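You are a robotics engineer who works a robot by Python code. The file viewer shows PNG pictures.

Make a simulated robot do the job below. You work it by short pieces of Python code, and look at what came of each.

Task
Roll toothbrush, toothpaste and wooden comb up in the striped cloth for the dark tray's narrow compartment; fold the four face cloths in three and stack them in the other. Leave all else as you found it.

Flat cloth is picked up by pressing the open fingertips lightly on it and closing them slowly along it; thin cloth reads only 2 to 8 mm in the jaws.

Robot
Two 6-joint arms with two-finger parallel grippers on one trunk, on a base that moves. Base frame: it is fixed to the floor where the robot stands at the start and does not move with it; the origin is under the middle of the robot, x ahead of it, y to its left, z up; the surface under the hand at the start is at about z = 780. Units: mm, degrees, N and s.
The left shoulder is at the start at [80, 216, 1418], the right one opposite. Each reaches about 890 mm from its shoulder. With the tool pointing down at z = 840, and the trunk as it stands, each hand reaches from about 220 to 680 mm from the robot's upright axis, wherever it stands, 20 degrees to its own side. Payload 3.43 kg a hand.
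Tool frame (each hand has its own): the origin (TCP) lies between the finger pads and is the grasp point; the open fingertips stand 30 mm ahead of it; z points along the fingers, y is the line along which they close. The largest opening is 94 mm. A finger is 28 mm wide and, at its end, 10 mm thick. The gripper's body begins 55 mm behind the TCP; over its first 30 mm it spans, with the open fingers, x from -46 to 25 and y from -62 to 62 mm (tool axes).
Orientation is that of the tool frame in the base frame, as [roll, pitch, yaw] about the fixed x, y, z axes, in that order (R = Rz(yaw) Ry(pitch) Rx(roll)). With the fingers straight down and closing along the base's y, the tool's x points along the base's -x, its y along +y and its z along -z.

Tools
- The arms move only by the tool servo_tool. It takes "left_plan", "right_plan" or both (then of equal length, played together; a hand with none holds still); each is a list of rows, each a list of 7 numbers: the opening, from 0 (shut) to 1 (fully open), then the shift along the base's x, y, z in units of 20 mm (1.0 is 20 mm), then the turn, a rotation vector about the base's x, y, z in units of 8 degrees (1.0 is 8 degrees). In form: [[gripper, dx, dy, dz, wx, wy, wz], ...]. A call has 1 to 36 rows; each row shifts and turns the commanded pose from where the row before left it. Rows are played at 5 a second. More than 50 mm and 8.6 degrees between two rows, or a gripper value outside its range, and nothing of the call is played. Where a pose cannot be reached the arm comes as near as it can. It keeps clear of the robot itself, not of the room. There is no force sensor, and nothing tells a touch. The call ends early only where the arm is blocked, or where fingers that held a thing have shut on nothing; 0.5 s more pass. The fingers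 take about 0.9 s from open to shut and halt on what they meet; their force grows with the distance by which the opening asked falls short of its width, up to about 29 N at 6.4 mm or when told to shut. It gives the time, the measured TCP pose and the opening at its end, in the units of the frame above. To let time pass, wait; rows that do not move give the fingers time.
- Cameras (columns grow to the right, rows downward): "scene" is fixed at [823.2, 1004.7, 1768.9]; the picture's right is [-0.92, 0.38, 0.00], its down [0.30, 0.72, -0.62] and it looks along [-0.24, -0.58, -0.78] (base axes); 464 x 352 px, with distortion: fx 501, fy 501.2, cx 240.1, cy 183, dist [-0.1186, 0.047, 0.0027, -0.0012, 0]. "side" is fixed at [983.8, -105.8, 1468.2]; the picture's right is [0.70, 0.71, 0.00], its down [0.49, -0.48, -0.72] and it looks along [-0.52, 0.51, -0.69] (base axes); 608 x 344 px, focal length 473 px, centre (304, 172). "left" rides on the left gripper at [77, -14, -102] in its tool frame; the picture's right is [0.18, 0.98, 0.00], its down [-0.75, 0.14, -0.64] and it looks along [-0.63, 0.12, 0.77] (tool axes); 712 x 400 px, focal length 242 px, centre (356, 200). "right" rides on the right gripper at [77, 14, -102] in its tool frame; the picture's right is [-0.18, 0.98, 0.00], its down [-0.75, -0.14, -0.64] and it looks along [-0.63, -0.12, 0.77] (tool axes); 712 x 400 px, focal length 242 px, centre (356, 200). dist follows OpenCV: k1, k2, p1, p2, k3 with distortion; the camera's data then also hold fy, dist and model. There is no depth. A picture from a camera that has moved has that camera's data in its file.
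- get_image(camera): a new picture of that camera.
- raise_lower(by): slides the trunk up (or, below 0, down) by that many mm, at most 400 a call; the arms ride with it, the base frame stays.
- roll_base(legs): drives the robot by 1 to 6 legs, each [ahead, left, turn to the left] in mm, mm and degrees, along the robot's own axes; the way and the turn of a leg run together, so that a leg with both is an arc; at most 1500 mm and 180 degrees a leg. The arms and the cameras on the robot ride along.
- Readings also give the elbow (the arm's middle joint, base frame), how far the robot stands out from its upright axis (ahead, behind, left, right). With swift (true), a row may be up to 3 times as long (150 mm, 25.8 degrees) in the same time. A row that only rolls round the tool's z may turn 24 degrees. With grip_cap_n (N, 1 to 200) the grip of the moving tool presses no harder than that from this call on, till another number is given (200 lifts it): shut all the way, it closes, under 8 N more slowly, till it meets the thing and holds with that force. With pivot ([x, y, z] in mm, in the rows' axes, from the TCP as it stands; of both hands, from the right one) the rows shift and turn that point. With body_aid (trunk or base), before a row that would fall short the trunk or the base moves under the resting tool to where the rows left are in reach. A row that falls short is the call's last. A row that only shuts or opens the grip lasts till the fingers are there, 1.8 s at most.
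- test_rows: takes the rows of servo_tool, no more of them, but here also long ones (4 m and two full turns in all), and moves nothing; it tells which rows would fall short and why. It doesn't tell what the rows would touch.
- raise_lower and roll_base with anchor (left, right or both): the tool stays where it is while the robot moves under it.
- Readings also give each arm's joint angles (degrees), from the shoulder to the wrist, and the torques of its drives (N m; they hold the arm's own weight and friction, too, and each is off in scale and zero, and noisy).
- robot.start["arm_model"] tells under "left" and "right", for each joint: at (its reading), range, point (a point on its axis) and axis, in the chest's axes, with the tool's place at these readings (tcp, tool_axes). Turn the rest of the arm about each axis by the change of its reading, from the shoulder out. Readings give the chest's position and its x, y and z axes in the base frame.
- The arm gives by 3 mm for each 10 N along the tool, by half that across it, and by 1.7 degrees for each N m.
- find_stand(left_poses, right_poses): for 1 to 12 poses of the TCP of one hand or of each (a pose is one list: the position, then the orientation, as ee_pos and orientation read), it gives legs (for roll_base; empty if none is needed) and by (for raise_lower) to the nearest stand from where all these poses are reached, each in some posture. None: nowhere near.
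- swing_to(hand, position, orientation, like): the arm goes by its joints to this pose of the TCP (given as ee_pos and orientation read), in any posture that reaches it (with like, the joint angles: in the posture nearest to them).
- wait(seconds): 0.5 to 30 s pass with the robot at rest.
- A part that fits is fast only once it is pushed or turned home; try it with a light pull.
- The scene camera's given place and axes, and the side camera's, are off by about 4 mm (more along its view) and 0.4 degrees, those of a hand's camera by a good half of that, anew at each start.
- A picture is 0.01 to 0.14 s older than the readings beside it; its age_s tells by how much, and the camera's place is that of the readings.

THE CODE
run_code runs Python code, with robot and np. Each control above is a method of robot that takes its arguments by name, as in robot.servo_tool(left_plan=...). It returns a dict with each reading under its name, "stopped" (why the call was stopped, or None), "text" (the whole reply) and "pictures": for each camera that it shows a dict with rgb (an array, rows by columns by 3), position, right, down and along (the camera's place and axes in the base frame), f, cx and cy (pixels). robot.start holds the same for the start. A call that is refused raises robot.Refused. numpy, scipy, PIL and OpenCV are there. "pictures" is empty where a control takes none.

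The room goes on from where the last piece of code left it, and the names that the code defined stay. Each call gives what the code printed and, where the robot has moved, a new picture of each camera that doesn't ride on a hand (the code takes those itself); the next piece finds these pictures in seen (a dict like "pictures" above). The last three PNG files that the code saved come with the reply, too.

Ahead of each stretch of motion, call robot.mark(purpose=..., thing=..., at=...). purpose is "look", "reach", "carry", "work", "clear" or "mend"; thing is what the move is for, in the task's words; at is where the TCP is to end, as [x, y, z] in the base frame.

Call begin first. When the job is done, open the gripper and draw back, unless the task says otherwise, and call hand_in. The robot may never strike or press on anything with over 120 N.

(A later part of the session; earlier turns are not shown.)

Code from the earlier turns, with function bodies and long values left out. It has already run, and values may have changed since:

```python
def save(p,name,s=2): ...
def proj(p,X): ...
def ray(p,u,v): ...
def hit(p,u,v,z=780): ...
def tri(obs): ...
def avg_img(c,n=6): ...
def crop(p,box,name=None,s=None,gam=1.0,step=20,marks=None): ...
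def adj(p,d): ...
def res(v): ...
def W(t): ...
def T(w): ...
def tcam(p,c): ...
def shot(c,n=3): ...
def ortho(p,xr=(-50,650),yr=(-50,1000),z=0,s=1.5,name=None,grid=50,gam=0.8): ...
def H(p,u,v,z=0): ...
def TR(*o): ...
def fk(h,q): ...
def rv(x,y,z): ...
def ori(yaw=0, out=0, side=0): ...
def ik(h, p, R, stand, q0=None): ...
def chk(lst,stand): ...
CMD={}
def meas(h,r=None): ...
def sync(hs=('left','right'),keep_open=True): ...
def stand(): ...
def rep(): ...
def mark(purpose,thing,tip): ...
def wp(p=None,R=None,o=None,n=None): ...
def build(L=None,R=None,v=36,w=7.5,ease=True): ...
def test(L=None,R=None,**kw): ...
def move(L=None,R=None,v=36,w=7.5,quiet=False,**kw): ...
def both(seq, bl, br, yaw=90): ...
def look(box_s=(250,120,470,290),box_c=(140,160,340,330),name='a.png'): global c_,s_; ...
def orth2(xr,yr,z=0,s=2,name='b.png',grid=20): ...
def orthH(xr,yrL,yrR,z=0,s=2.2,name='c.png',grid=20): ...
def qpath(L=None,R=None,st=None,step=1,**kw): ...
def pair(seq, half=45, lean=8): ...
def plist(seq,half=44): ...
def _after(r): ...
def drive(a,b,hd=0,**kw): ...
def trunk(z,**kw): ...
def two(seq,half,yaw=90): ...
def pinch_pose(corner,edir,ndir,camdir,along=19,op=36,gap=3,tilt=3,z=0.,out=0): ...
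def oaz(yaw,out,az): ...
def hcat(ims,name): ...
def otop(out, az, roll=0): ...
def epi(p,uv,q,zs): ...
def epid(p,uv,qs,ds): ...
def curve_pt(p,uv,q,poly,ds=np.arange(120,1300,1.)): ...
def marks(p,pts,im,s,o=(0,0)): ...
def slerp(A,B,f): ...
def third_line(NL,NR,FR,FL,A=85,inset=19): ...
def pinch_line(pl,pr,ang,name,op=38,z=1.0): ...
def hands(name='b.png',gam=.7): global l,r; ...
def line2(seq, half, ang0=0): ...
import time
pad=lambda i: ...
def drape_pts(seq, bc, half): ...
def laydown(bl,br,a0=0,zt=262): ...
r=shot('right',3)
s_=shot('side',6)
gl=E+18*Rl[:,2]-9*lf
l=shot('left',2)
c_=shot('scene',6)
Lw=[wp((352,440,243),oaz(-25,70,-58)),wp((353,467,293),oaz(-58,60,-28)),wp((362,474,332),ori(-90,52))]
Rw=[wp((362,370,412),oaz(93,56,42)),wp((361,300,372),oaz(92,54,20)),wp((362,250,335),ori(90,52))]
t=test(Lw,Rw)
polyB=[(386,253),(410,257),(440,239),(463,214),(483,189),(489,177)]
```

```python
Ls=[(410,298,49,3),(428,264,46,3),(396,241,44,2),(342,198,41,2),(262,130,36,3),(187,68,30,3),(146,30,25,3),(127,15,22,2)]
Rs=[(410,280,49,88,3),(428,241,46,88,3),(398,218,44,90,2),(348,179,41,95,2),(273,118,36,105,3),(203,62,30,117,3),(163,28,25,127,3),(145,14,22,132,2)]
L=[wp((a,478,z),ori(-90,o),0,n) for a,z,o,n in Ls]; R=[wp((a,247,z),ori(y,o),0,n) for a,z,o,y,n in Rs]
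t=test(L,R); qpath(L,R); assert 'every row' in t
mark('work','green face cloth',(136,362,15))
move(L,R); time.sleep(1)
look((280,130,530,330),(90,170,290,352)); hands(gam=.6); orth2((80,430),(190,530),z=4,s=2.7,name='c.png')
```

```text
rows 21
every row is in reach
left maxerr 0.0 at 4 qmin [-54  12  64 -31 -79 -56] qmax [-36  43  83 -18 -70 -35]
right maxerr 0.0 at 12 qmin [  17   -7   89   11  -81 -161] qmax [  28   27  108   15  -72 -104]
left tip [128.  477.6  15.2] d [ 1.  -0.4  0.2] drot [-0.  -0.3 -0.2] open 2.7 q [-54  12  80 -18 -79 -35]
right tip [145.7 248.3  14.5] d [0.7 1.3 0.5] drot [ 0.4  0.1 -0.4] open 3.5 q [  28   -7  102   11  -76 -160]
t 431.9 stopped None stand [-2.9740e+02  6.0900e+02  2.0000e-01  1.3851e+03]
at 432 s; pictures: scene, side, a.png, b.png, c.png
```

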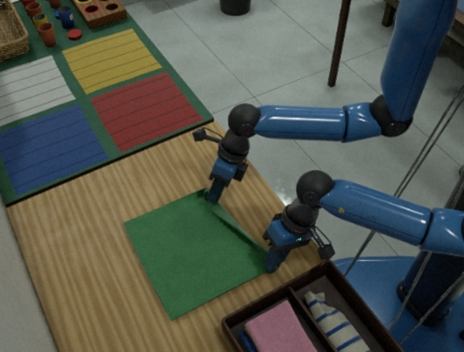

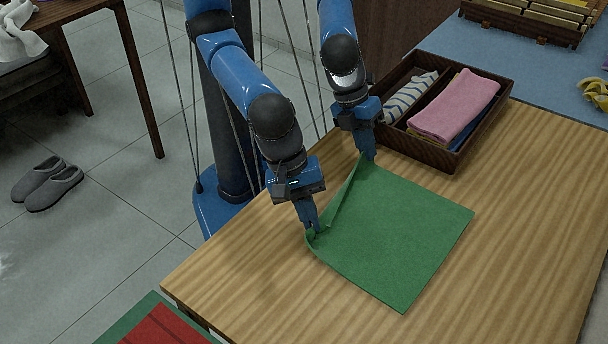

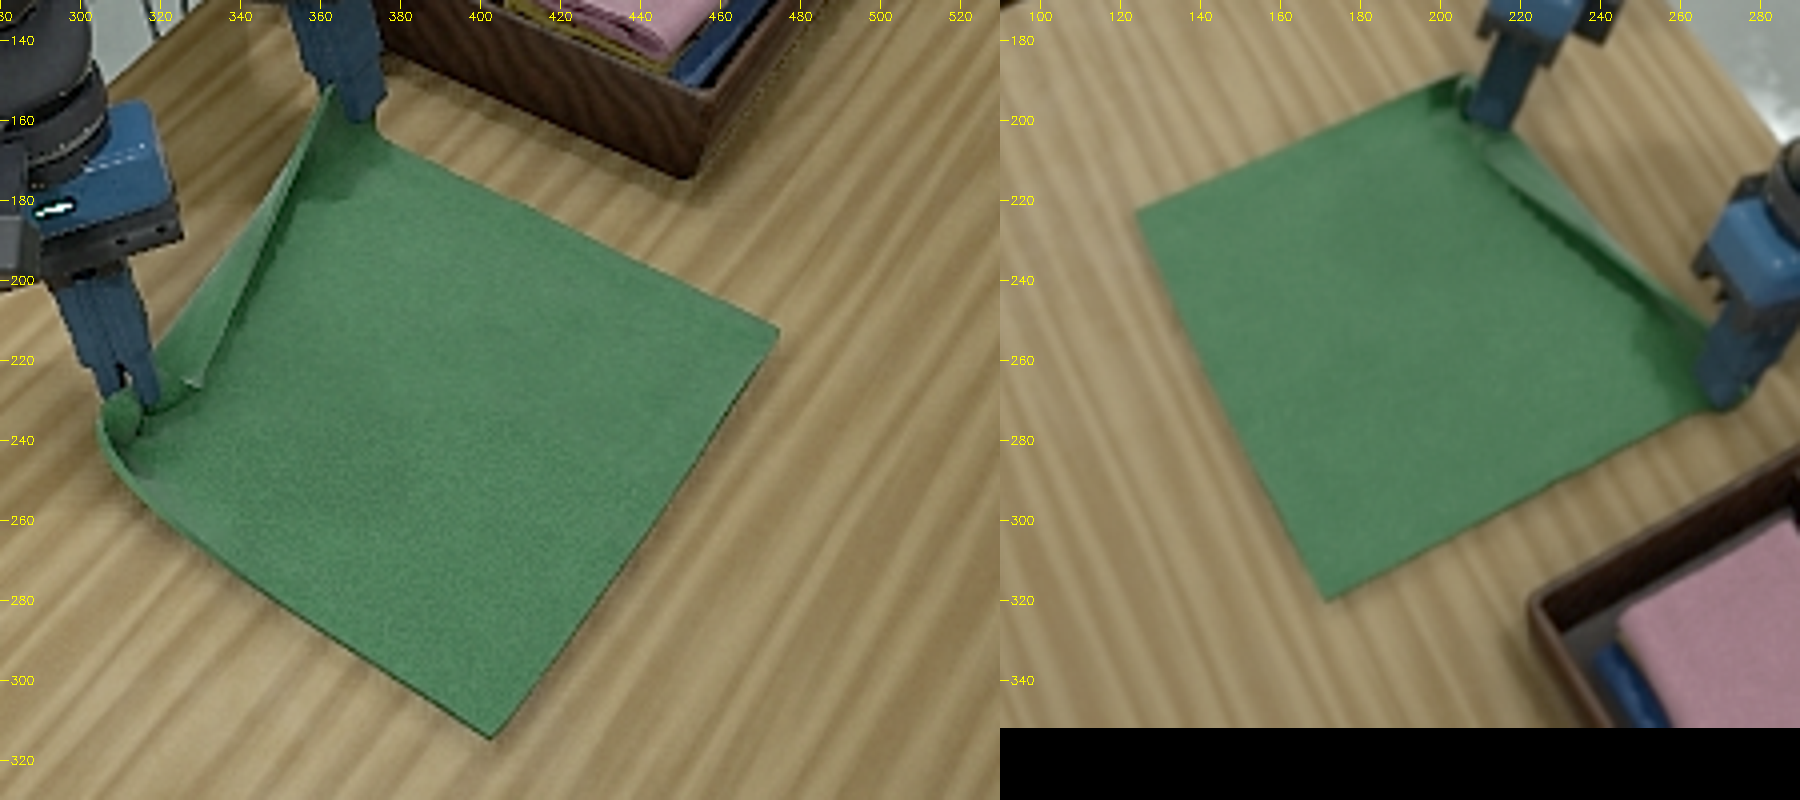

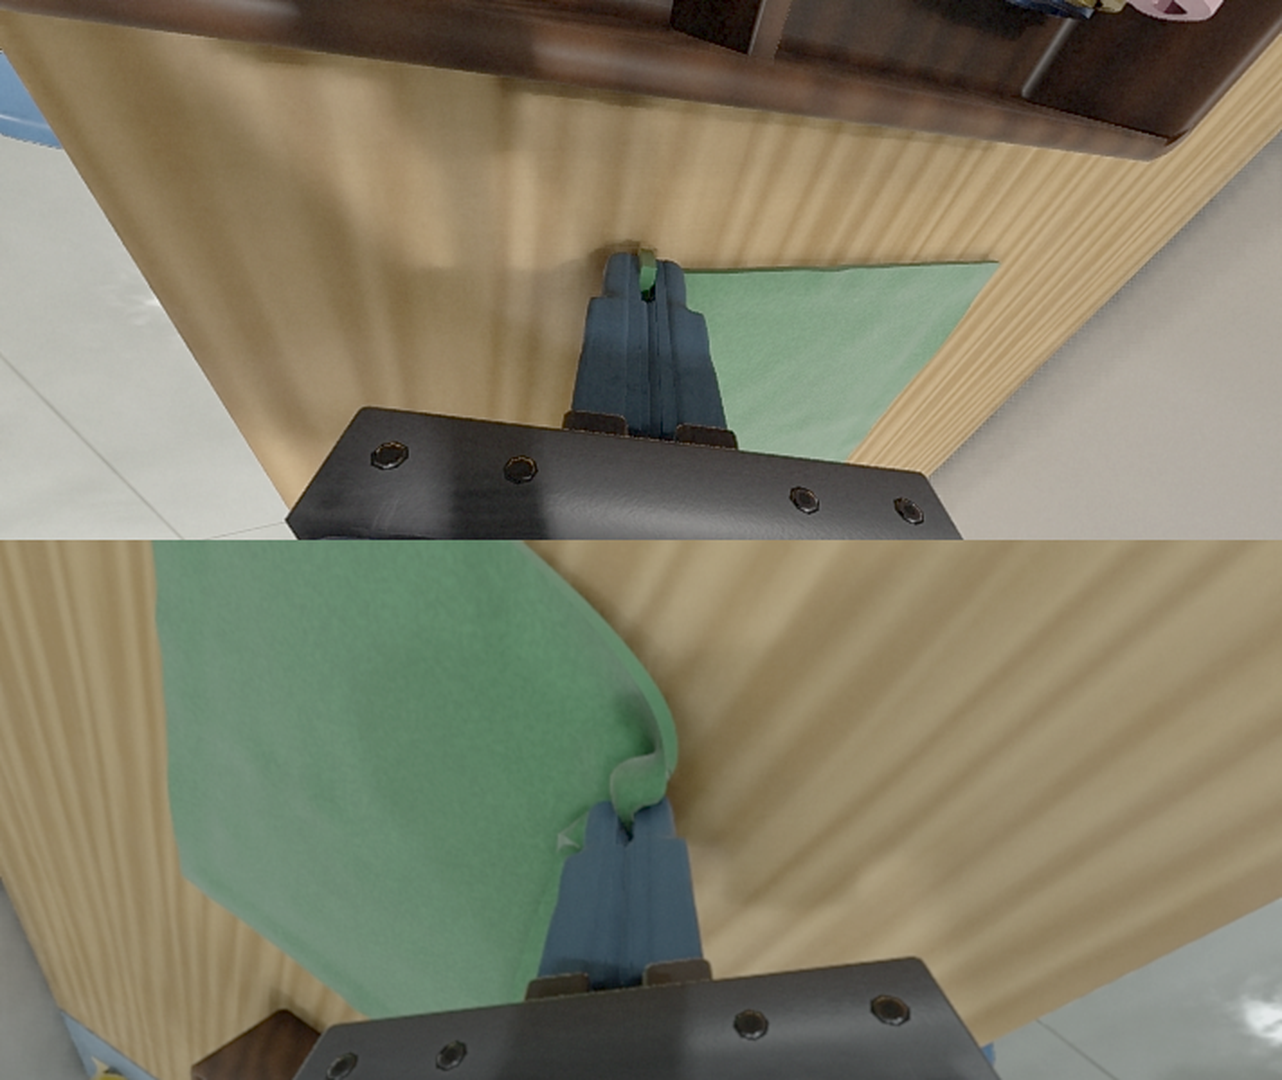

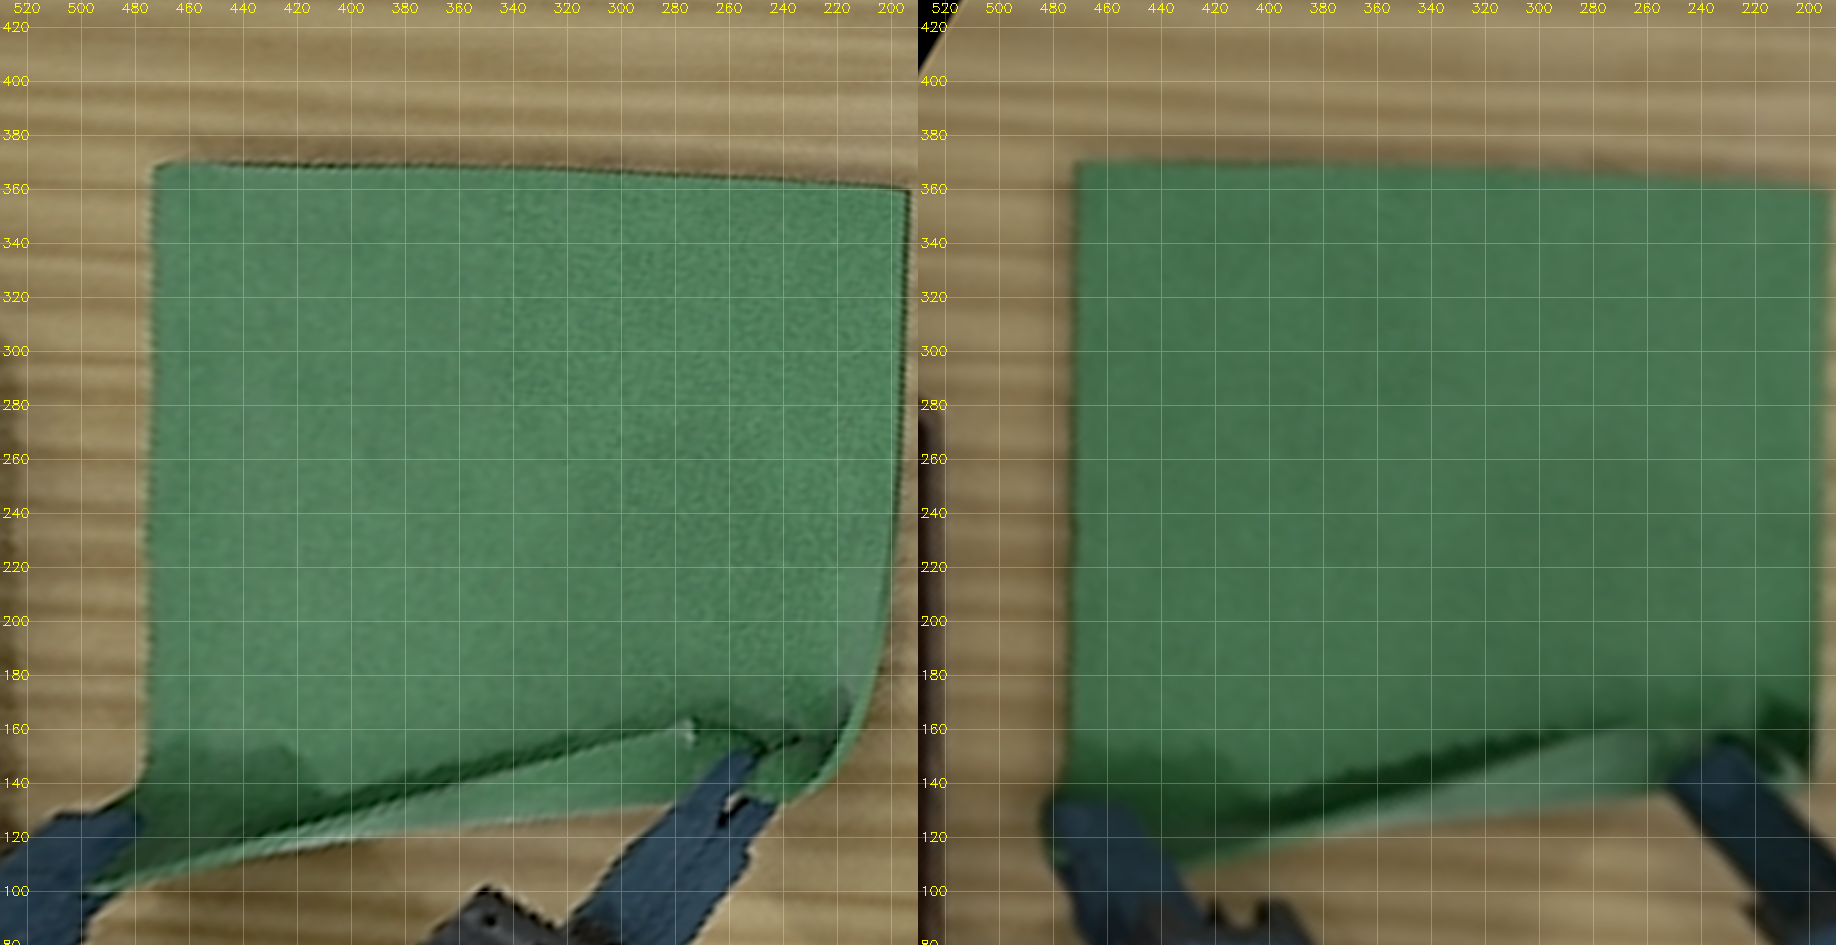

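```python
rep()
print(CMD)
look((280,130,530,330),(90,170,300,352))
hands()
```

```text
left tip [128.  477.6  15.2] d [ 1.  -0.4  0.2] drot [-0.  -0.3 -0.2] open 2.7 q [-54  12  80 -18 -79 -35]
right tip [145.7 248.3  14.5] d [0.7 1.3 0.5] drot [ 0.4  0.1 -0.4] open 3.5 q [  28   -7  102   11  -76 -160]
t 431.9 stopped None stand [-2.9740e+02  6.0900e+02  2.0000e-01  1.3851e+03]
{'left': [array([127., 478.,  15.]), array([[-2.05876173e-16,  9.27183855e-01,  3.74606593e-01],
       [ 1.00000000e+00,  2.22044605e-16,  0.00000000e+00],
       [-8.31793730e-17,  3.74606593e-01, -9.27183855e-01]]), np.float64(0.0)], 'right': [array([145., 247.,  14.]), array([[ 6.20407095e-01, -6.89031884e-01,  3.74606593e-01],
       [-7.43144825e-01, -6.69130606e-01,  3.02201829e-18],
       [ 2.50660737e-01, -2.78386951e-01, -9.27183855e-01]]), np.float64(0.0)]}
at 432 s; pictures: a.png, b.png
```

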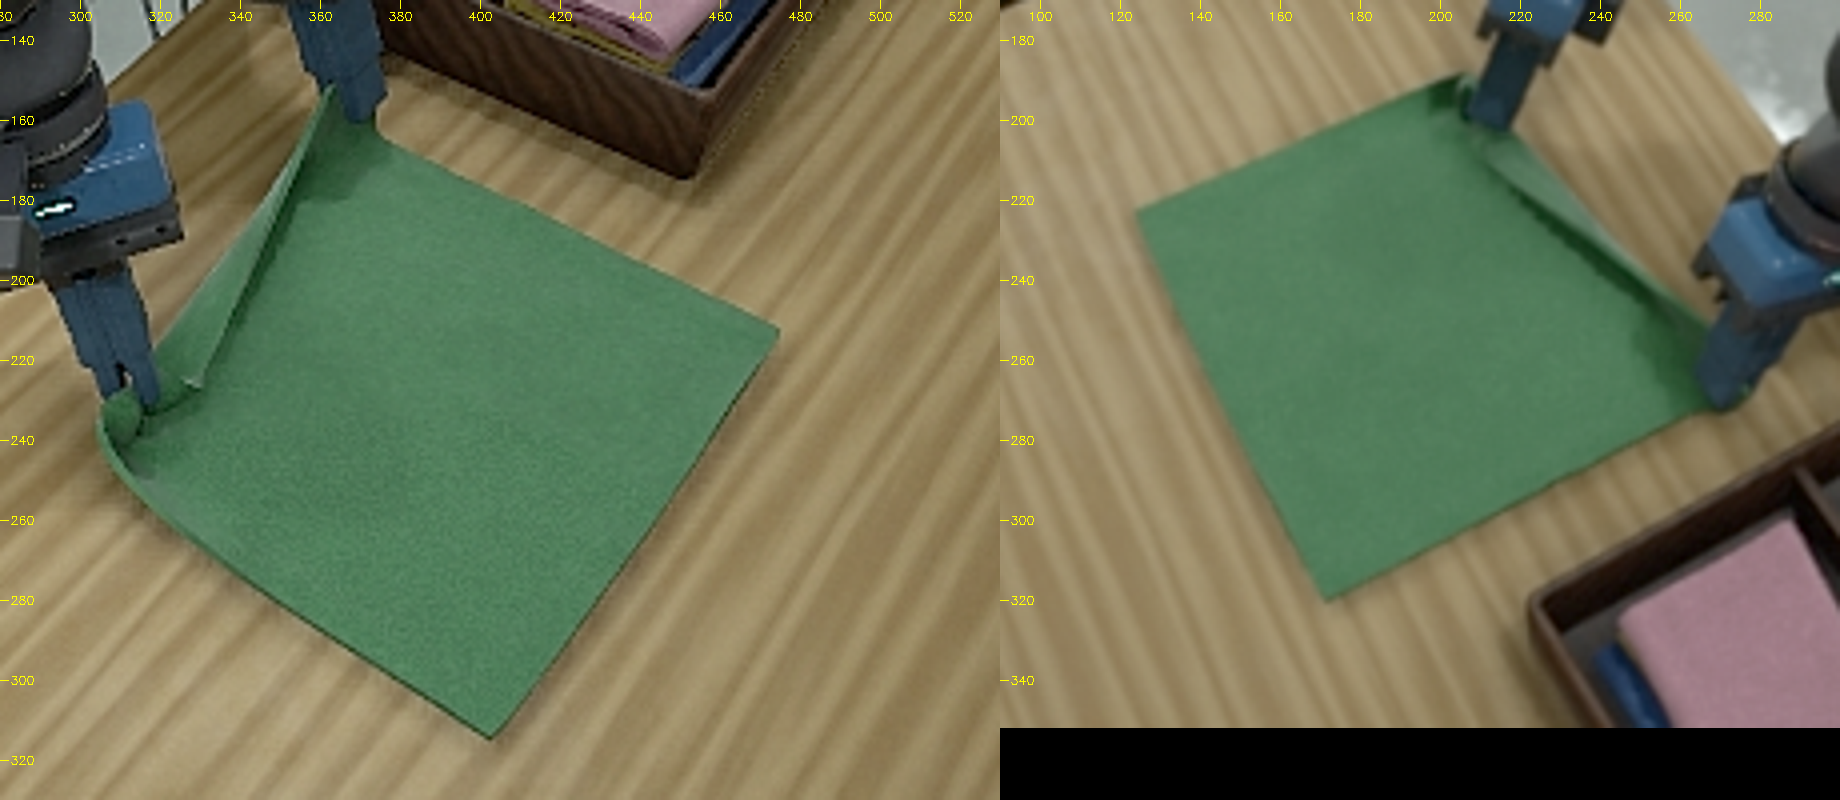

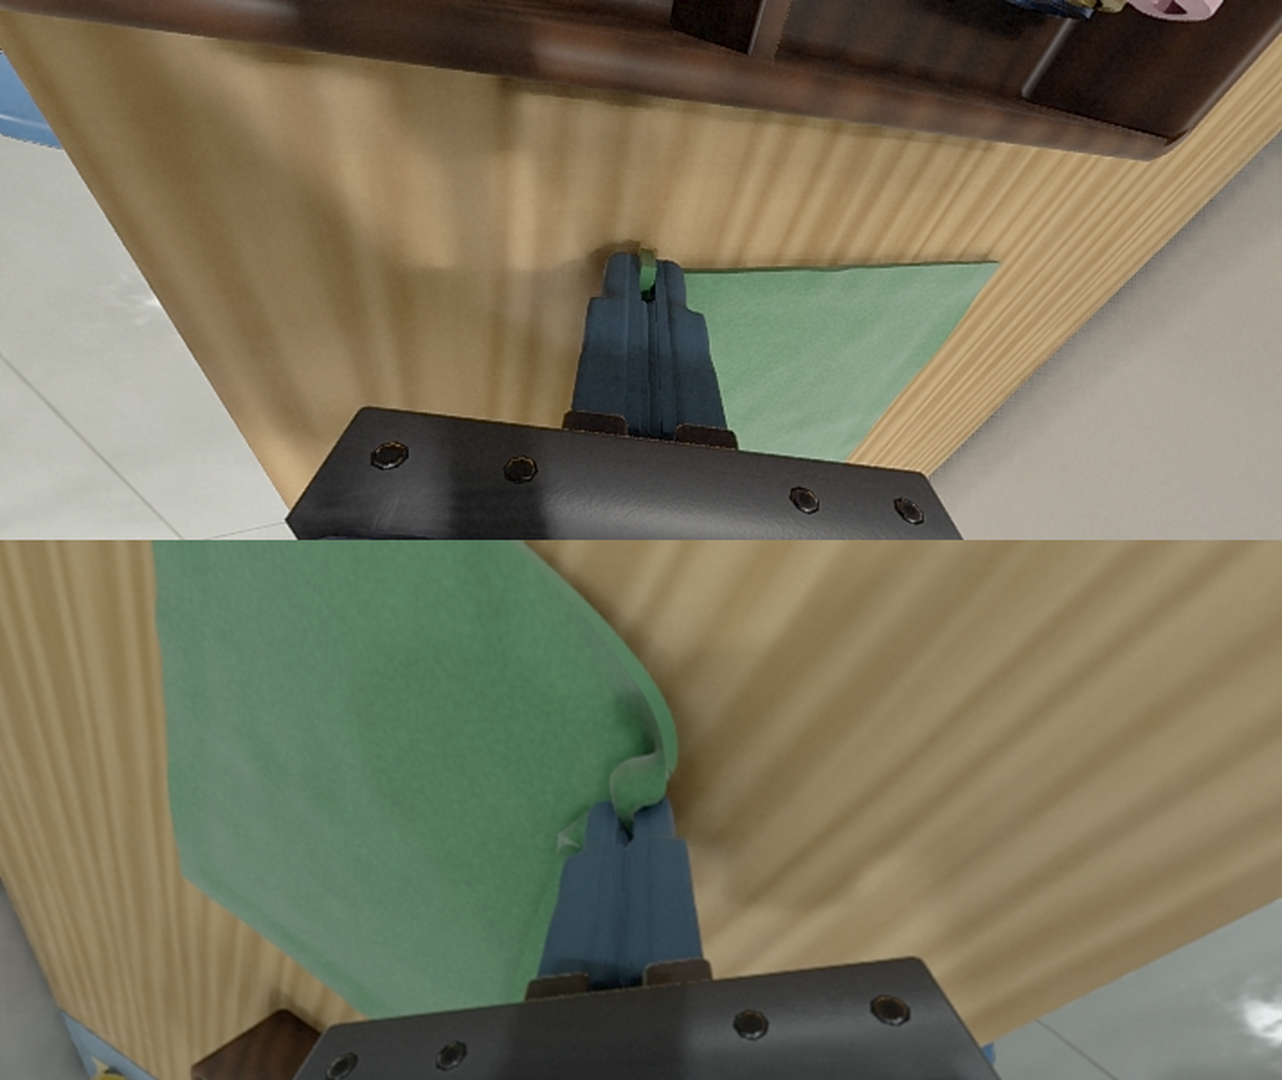

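```python
s_=shot('side',8);c_=shot('scene',8);r=shot('right',3)
hcat([crop(s_,(290,190,360,270),s=11,gam=.7,step=10),crop(c_,(185,175,255,245),s=11,gam=.6,step=10)],'a.png')
hcat([crop(r,(280,60,420,200),s=7,gam=.7,step=10)],'b.png')
```

```text
at 432 s; pictures: a.png, b.png
```

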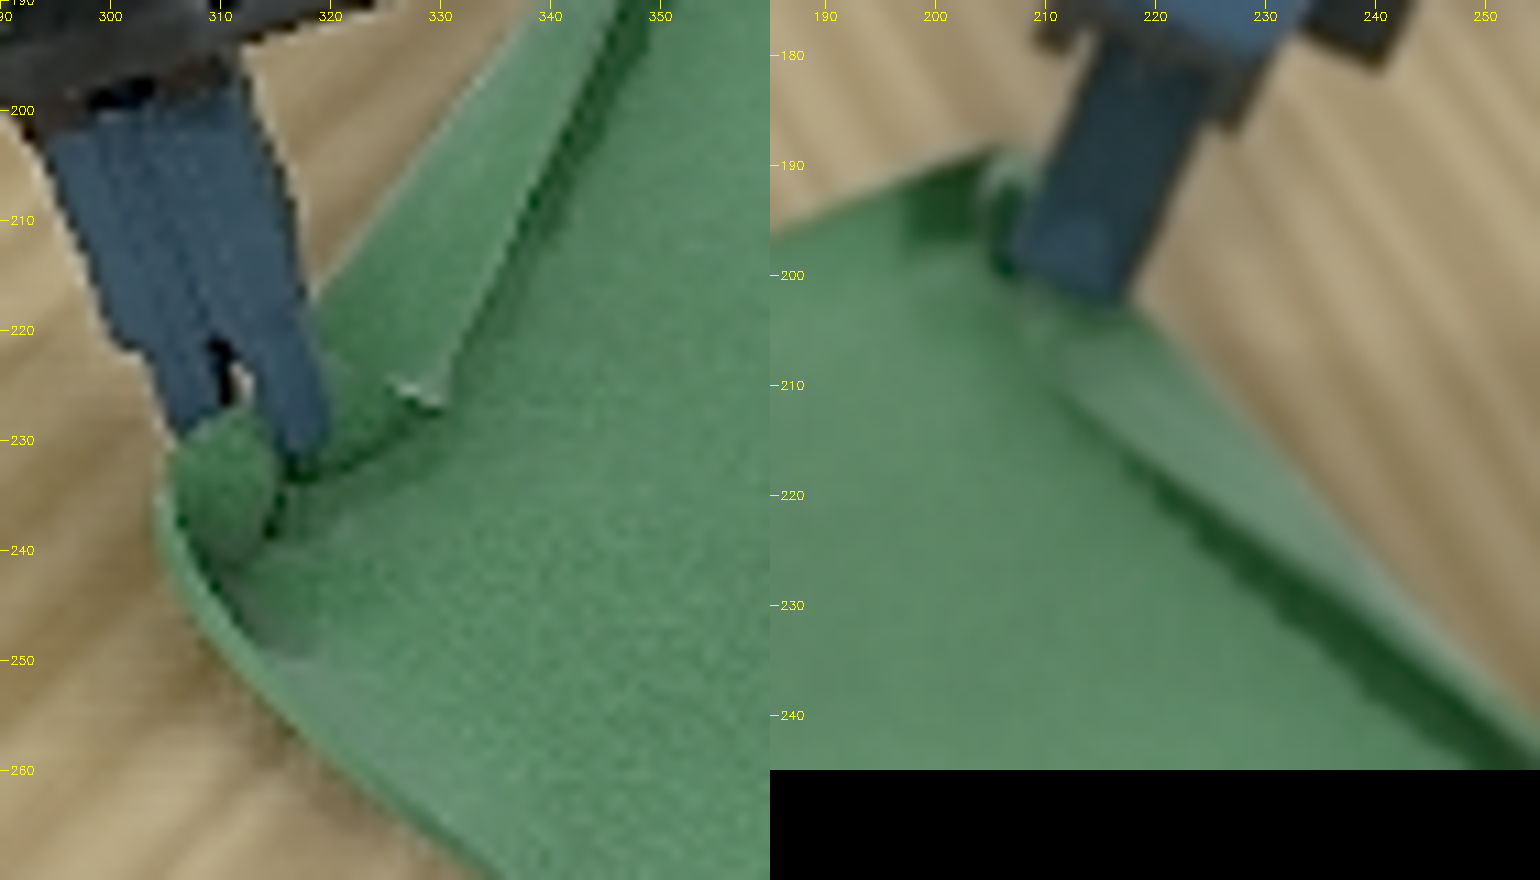

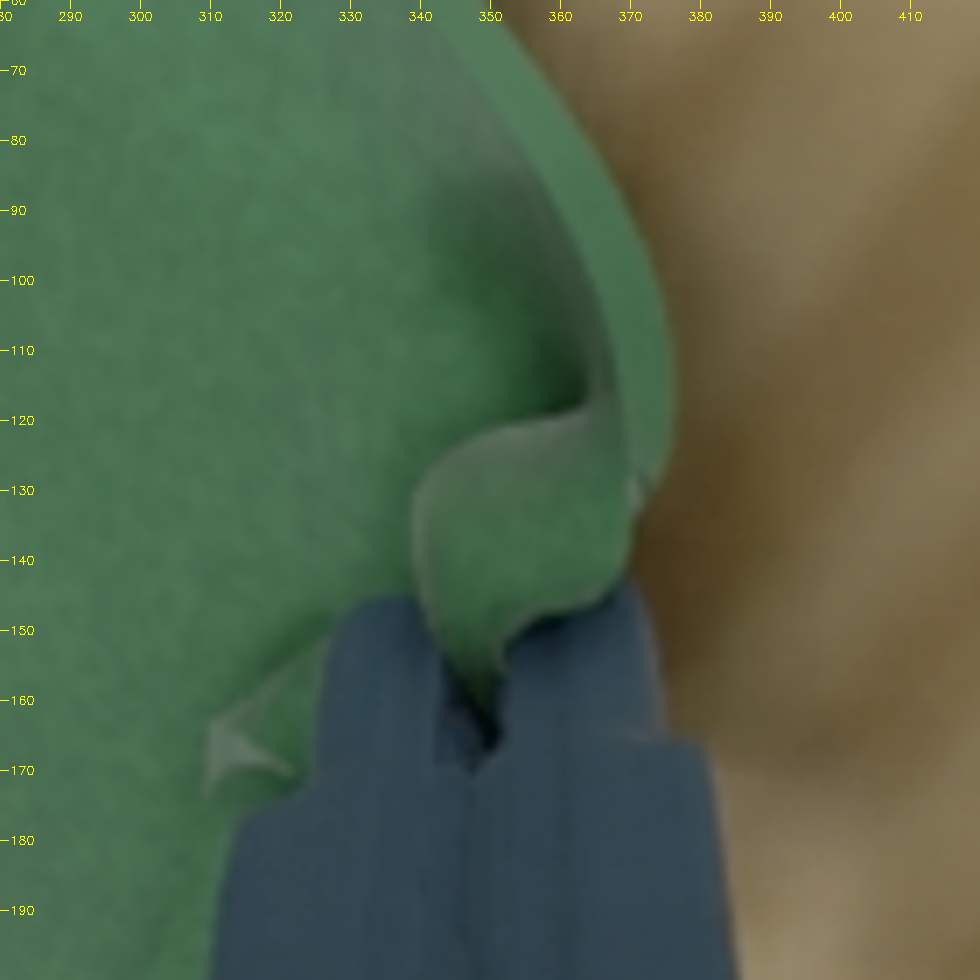

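```python
L=[wp((119,477,9),ori(-90,22),0,4)]
R=[wp((121,219,13),ori(136,22),0,4)]
test(L,R)
try: qpath(L,R)
except Exception as e: print(e)
```

```text
rows 4
every row is in reach
left maxerr 0.0 at 0 qmin [-55  12  79 -18 -79 -35] qmax [-54  12  80 -18 -78 -34]
right maxerr 0.0 at 2 qmin [  30   -8  103   11  -77 -172] qmax [  35   -8  103   13  -76 -164]
at 432 s; pictures: scene, side
```

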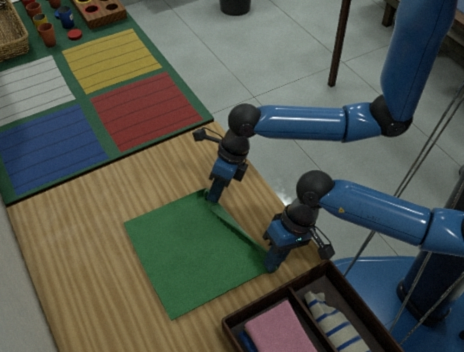

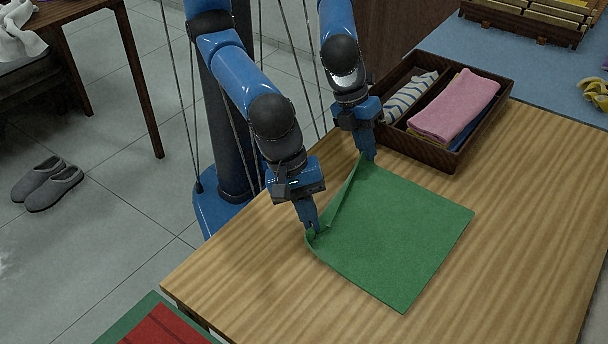

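```python
mark('carry','green face cloth',(121,219,13))
L=[wp((119,477,10),ori(-90,22),0,5)]
R=[wp((121,219,13),ori(132,22),0,5)]
move(L,R)
time.sleep(1)
look((280,130,530,330),(90,170,300,352))
hands()
```

```text
left tip [119.8 473.1  11.7] d [ 0.8 -3.9  1.7] drot [-0.6 -0.4 -0.5] open 2.7 q [-55  12  80 -18 -78 -34]
right tip [120.  223.6  11.6] d [-1.   4.6 -1.4] drot [1.  0.4 0.3] open 3.5 q [  35   -8  103   13  -78 -168]
t 433.2 stopped None stand [-2.974e+02  6.088e+02  2.000e-01  1.385e+03]
at 433 s; pictures: scene, side, a.png, b.png
```

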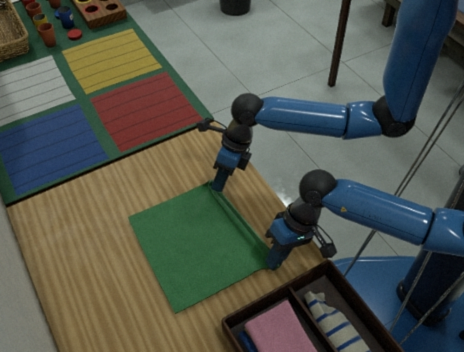

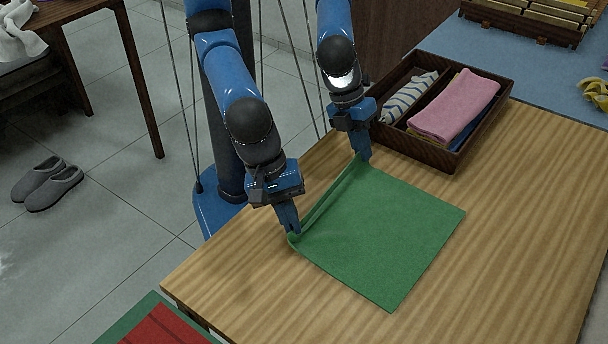

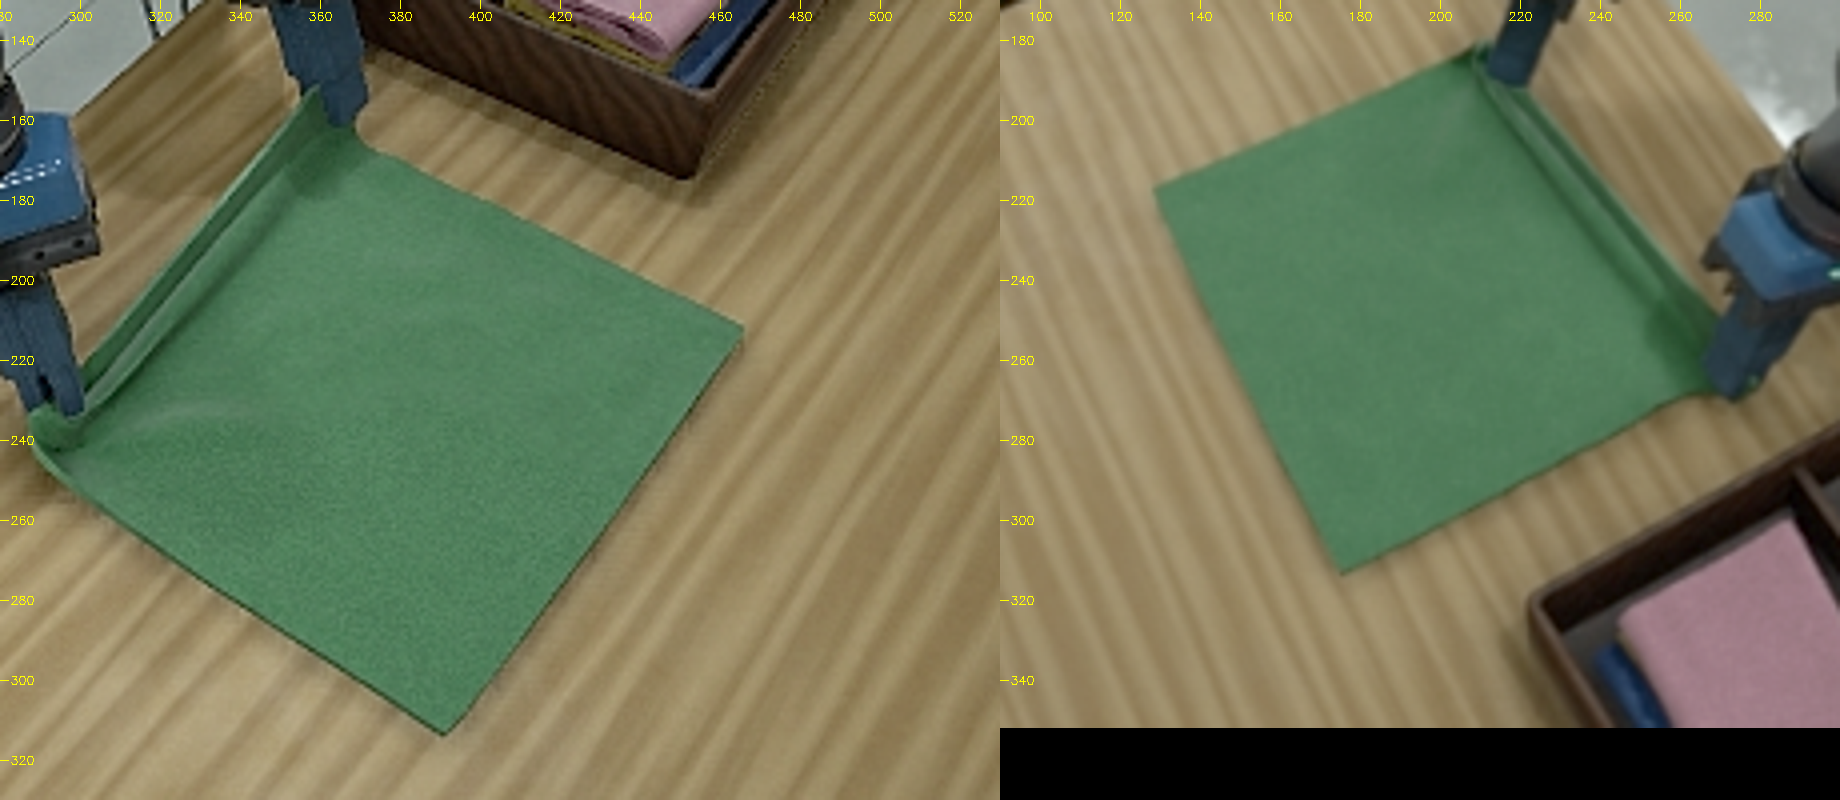

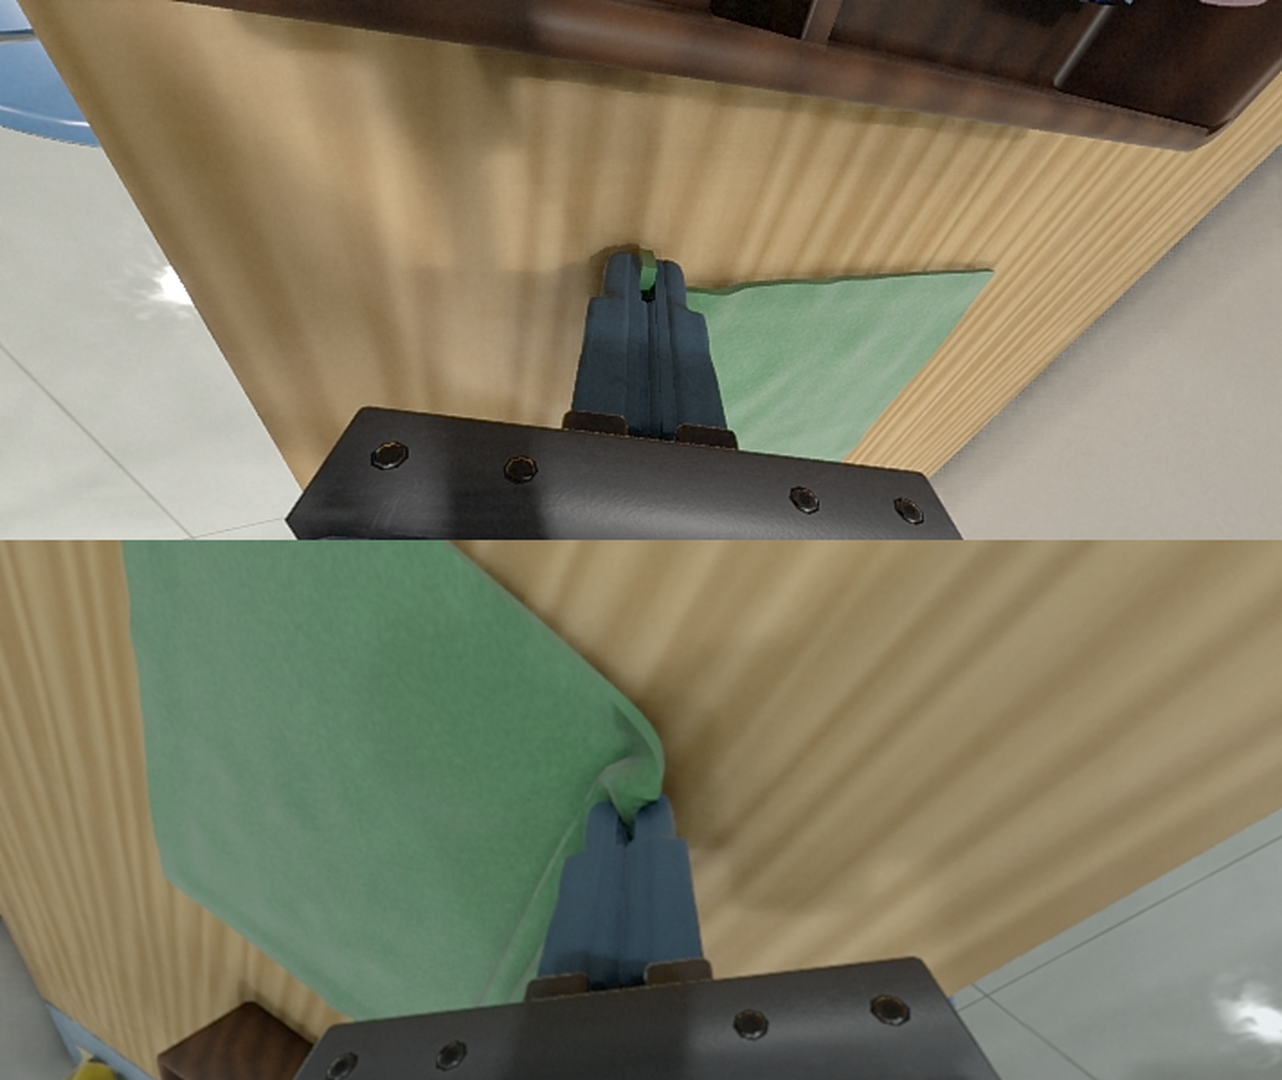

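```python
s_=shot('side',8);c_=shot('scene',8);r=shot('right',3)
hcat([crop(s_,(275,140,385,265),s=8,gam=.7,step=10),crop(c_,(190,170,290,280),s=8,gam=.6,step=10)],'a.png')
hcat([crop(r,(240,60,420,300),s=5,gam=.7,step=10)],'b.png')
print(H(s_,466,211),H(s_,391,314),H(c_,128,217),H(c_,175,313))
```

```text
[352.4 469.5   0. ] [343. 186.   0.] [343.2 178.2   0. ] [355.4 458.    0. ]
at 433 s; pictures: a.png, b.png
```

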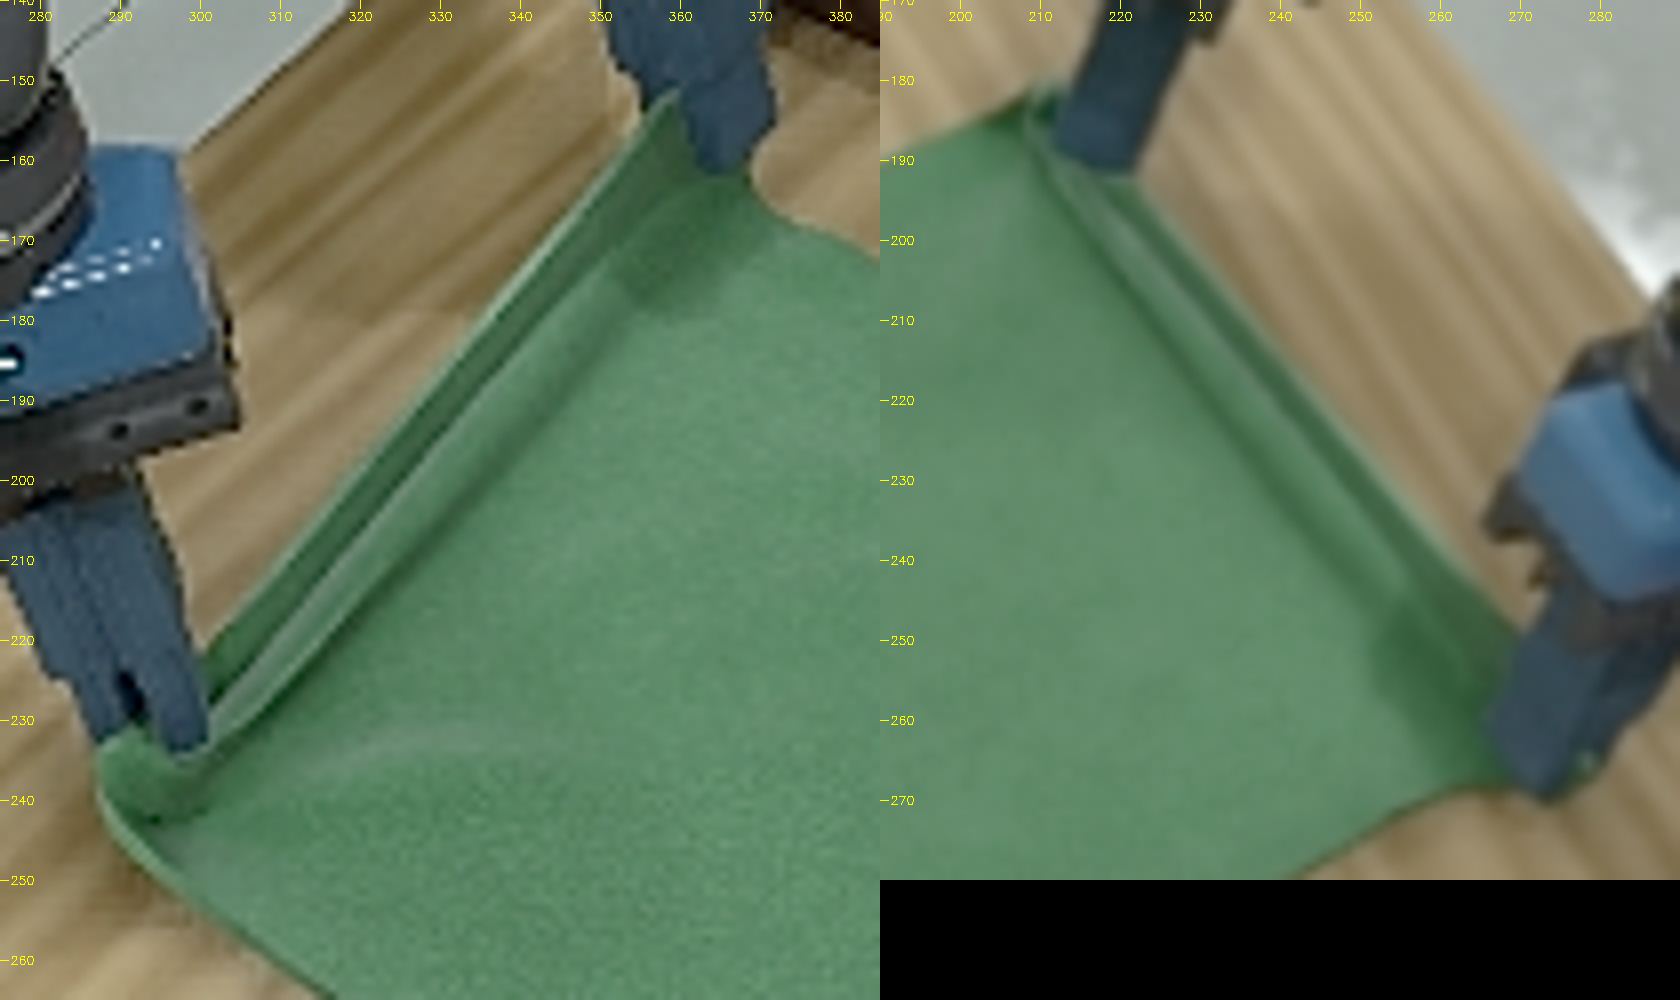

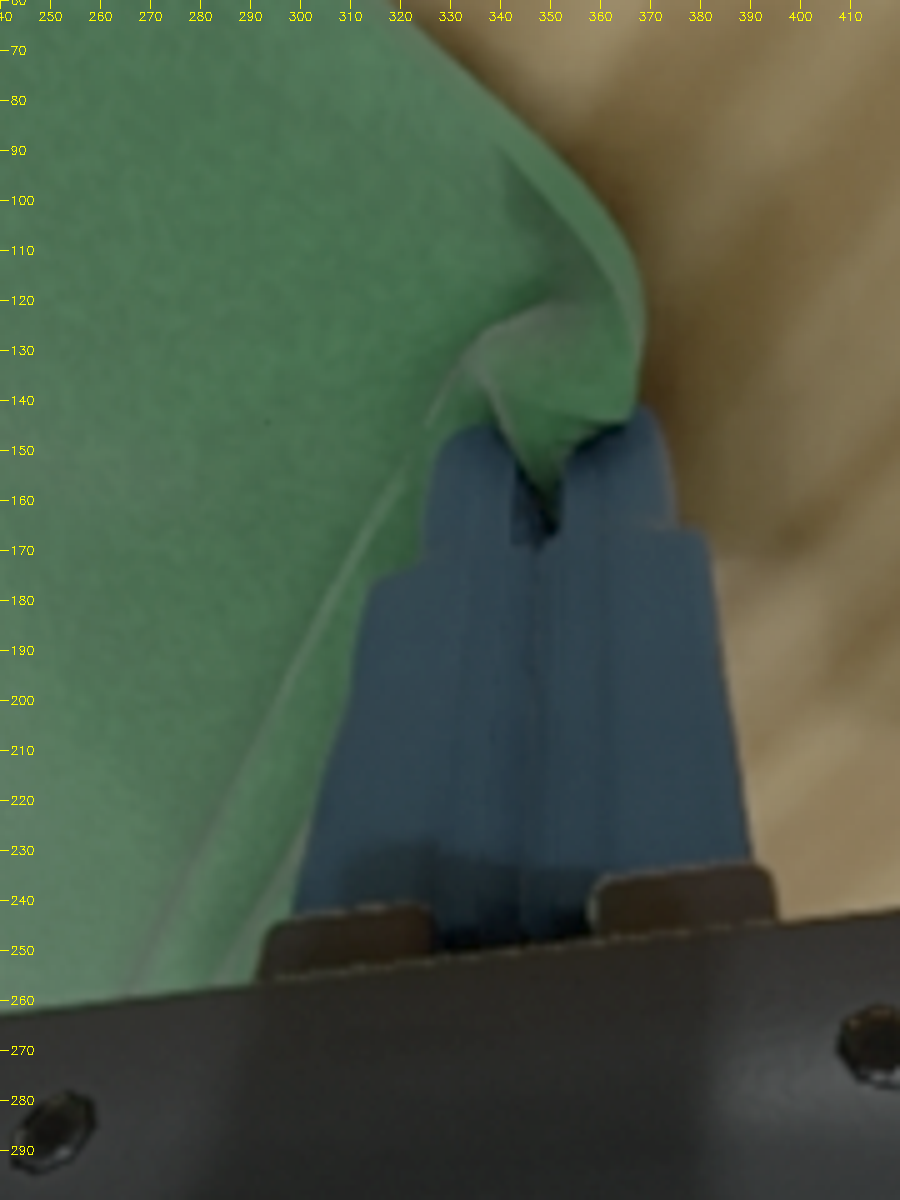

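```python
L=[wp(o=18,n=1),wp((100,477,10),ori(-90,17),n=2),wp((84,475,12),ori(-90,11),n=2),wp((92,470,42),ori(-90,7),30,n=3)]
R=[wp(o=18,n=1),wp((100,218,12),ori(124,16),n=2),wp((78,215,12),ori(114,9),n=2),wp((86,214,42),ori(102,6),30,n=3)]
t=test(L,R); qpath(L,R)
if 'every row' in t:
    mark('clear','green face cloth',(86,214,42))
    move(L,R)
    time.sleep(1)
    look((260,120,510,330),(90,150,300,352))
    hands()
```

```text
rows 8
every row is in reach
left maxerr 0.0 at 6 qmin [-55  12  80 -18 -94 -39] qmax [-52  16  83  -5 -79 -34]
right maxerr 0.0 at 4 qmin [  33   -8  103    3  -98 -168] qmax [  35   -4  107   13  -77 -134]
left tip [ 92.3 470.8  41.5] d [ 0.3  0.8 -0.5] drot [ 0.3 -0.1 -0.1] open 29.6 q [-52  16  83  -6 -94 -39]
right tip [ 87.  213.8  41.6] d [ 1.  -0.2 -0.4] drot [ 0.2  0.1 -0. ] open 29.6 q [  33   -4  106    3  -98 -134]
t 435.7 stopped None stand [-2.967e+02  6.086e+02  2.000e-01  1.385e+03]
at 436 s; pictures: scene, side, a.png, b.png
```

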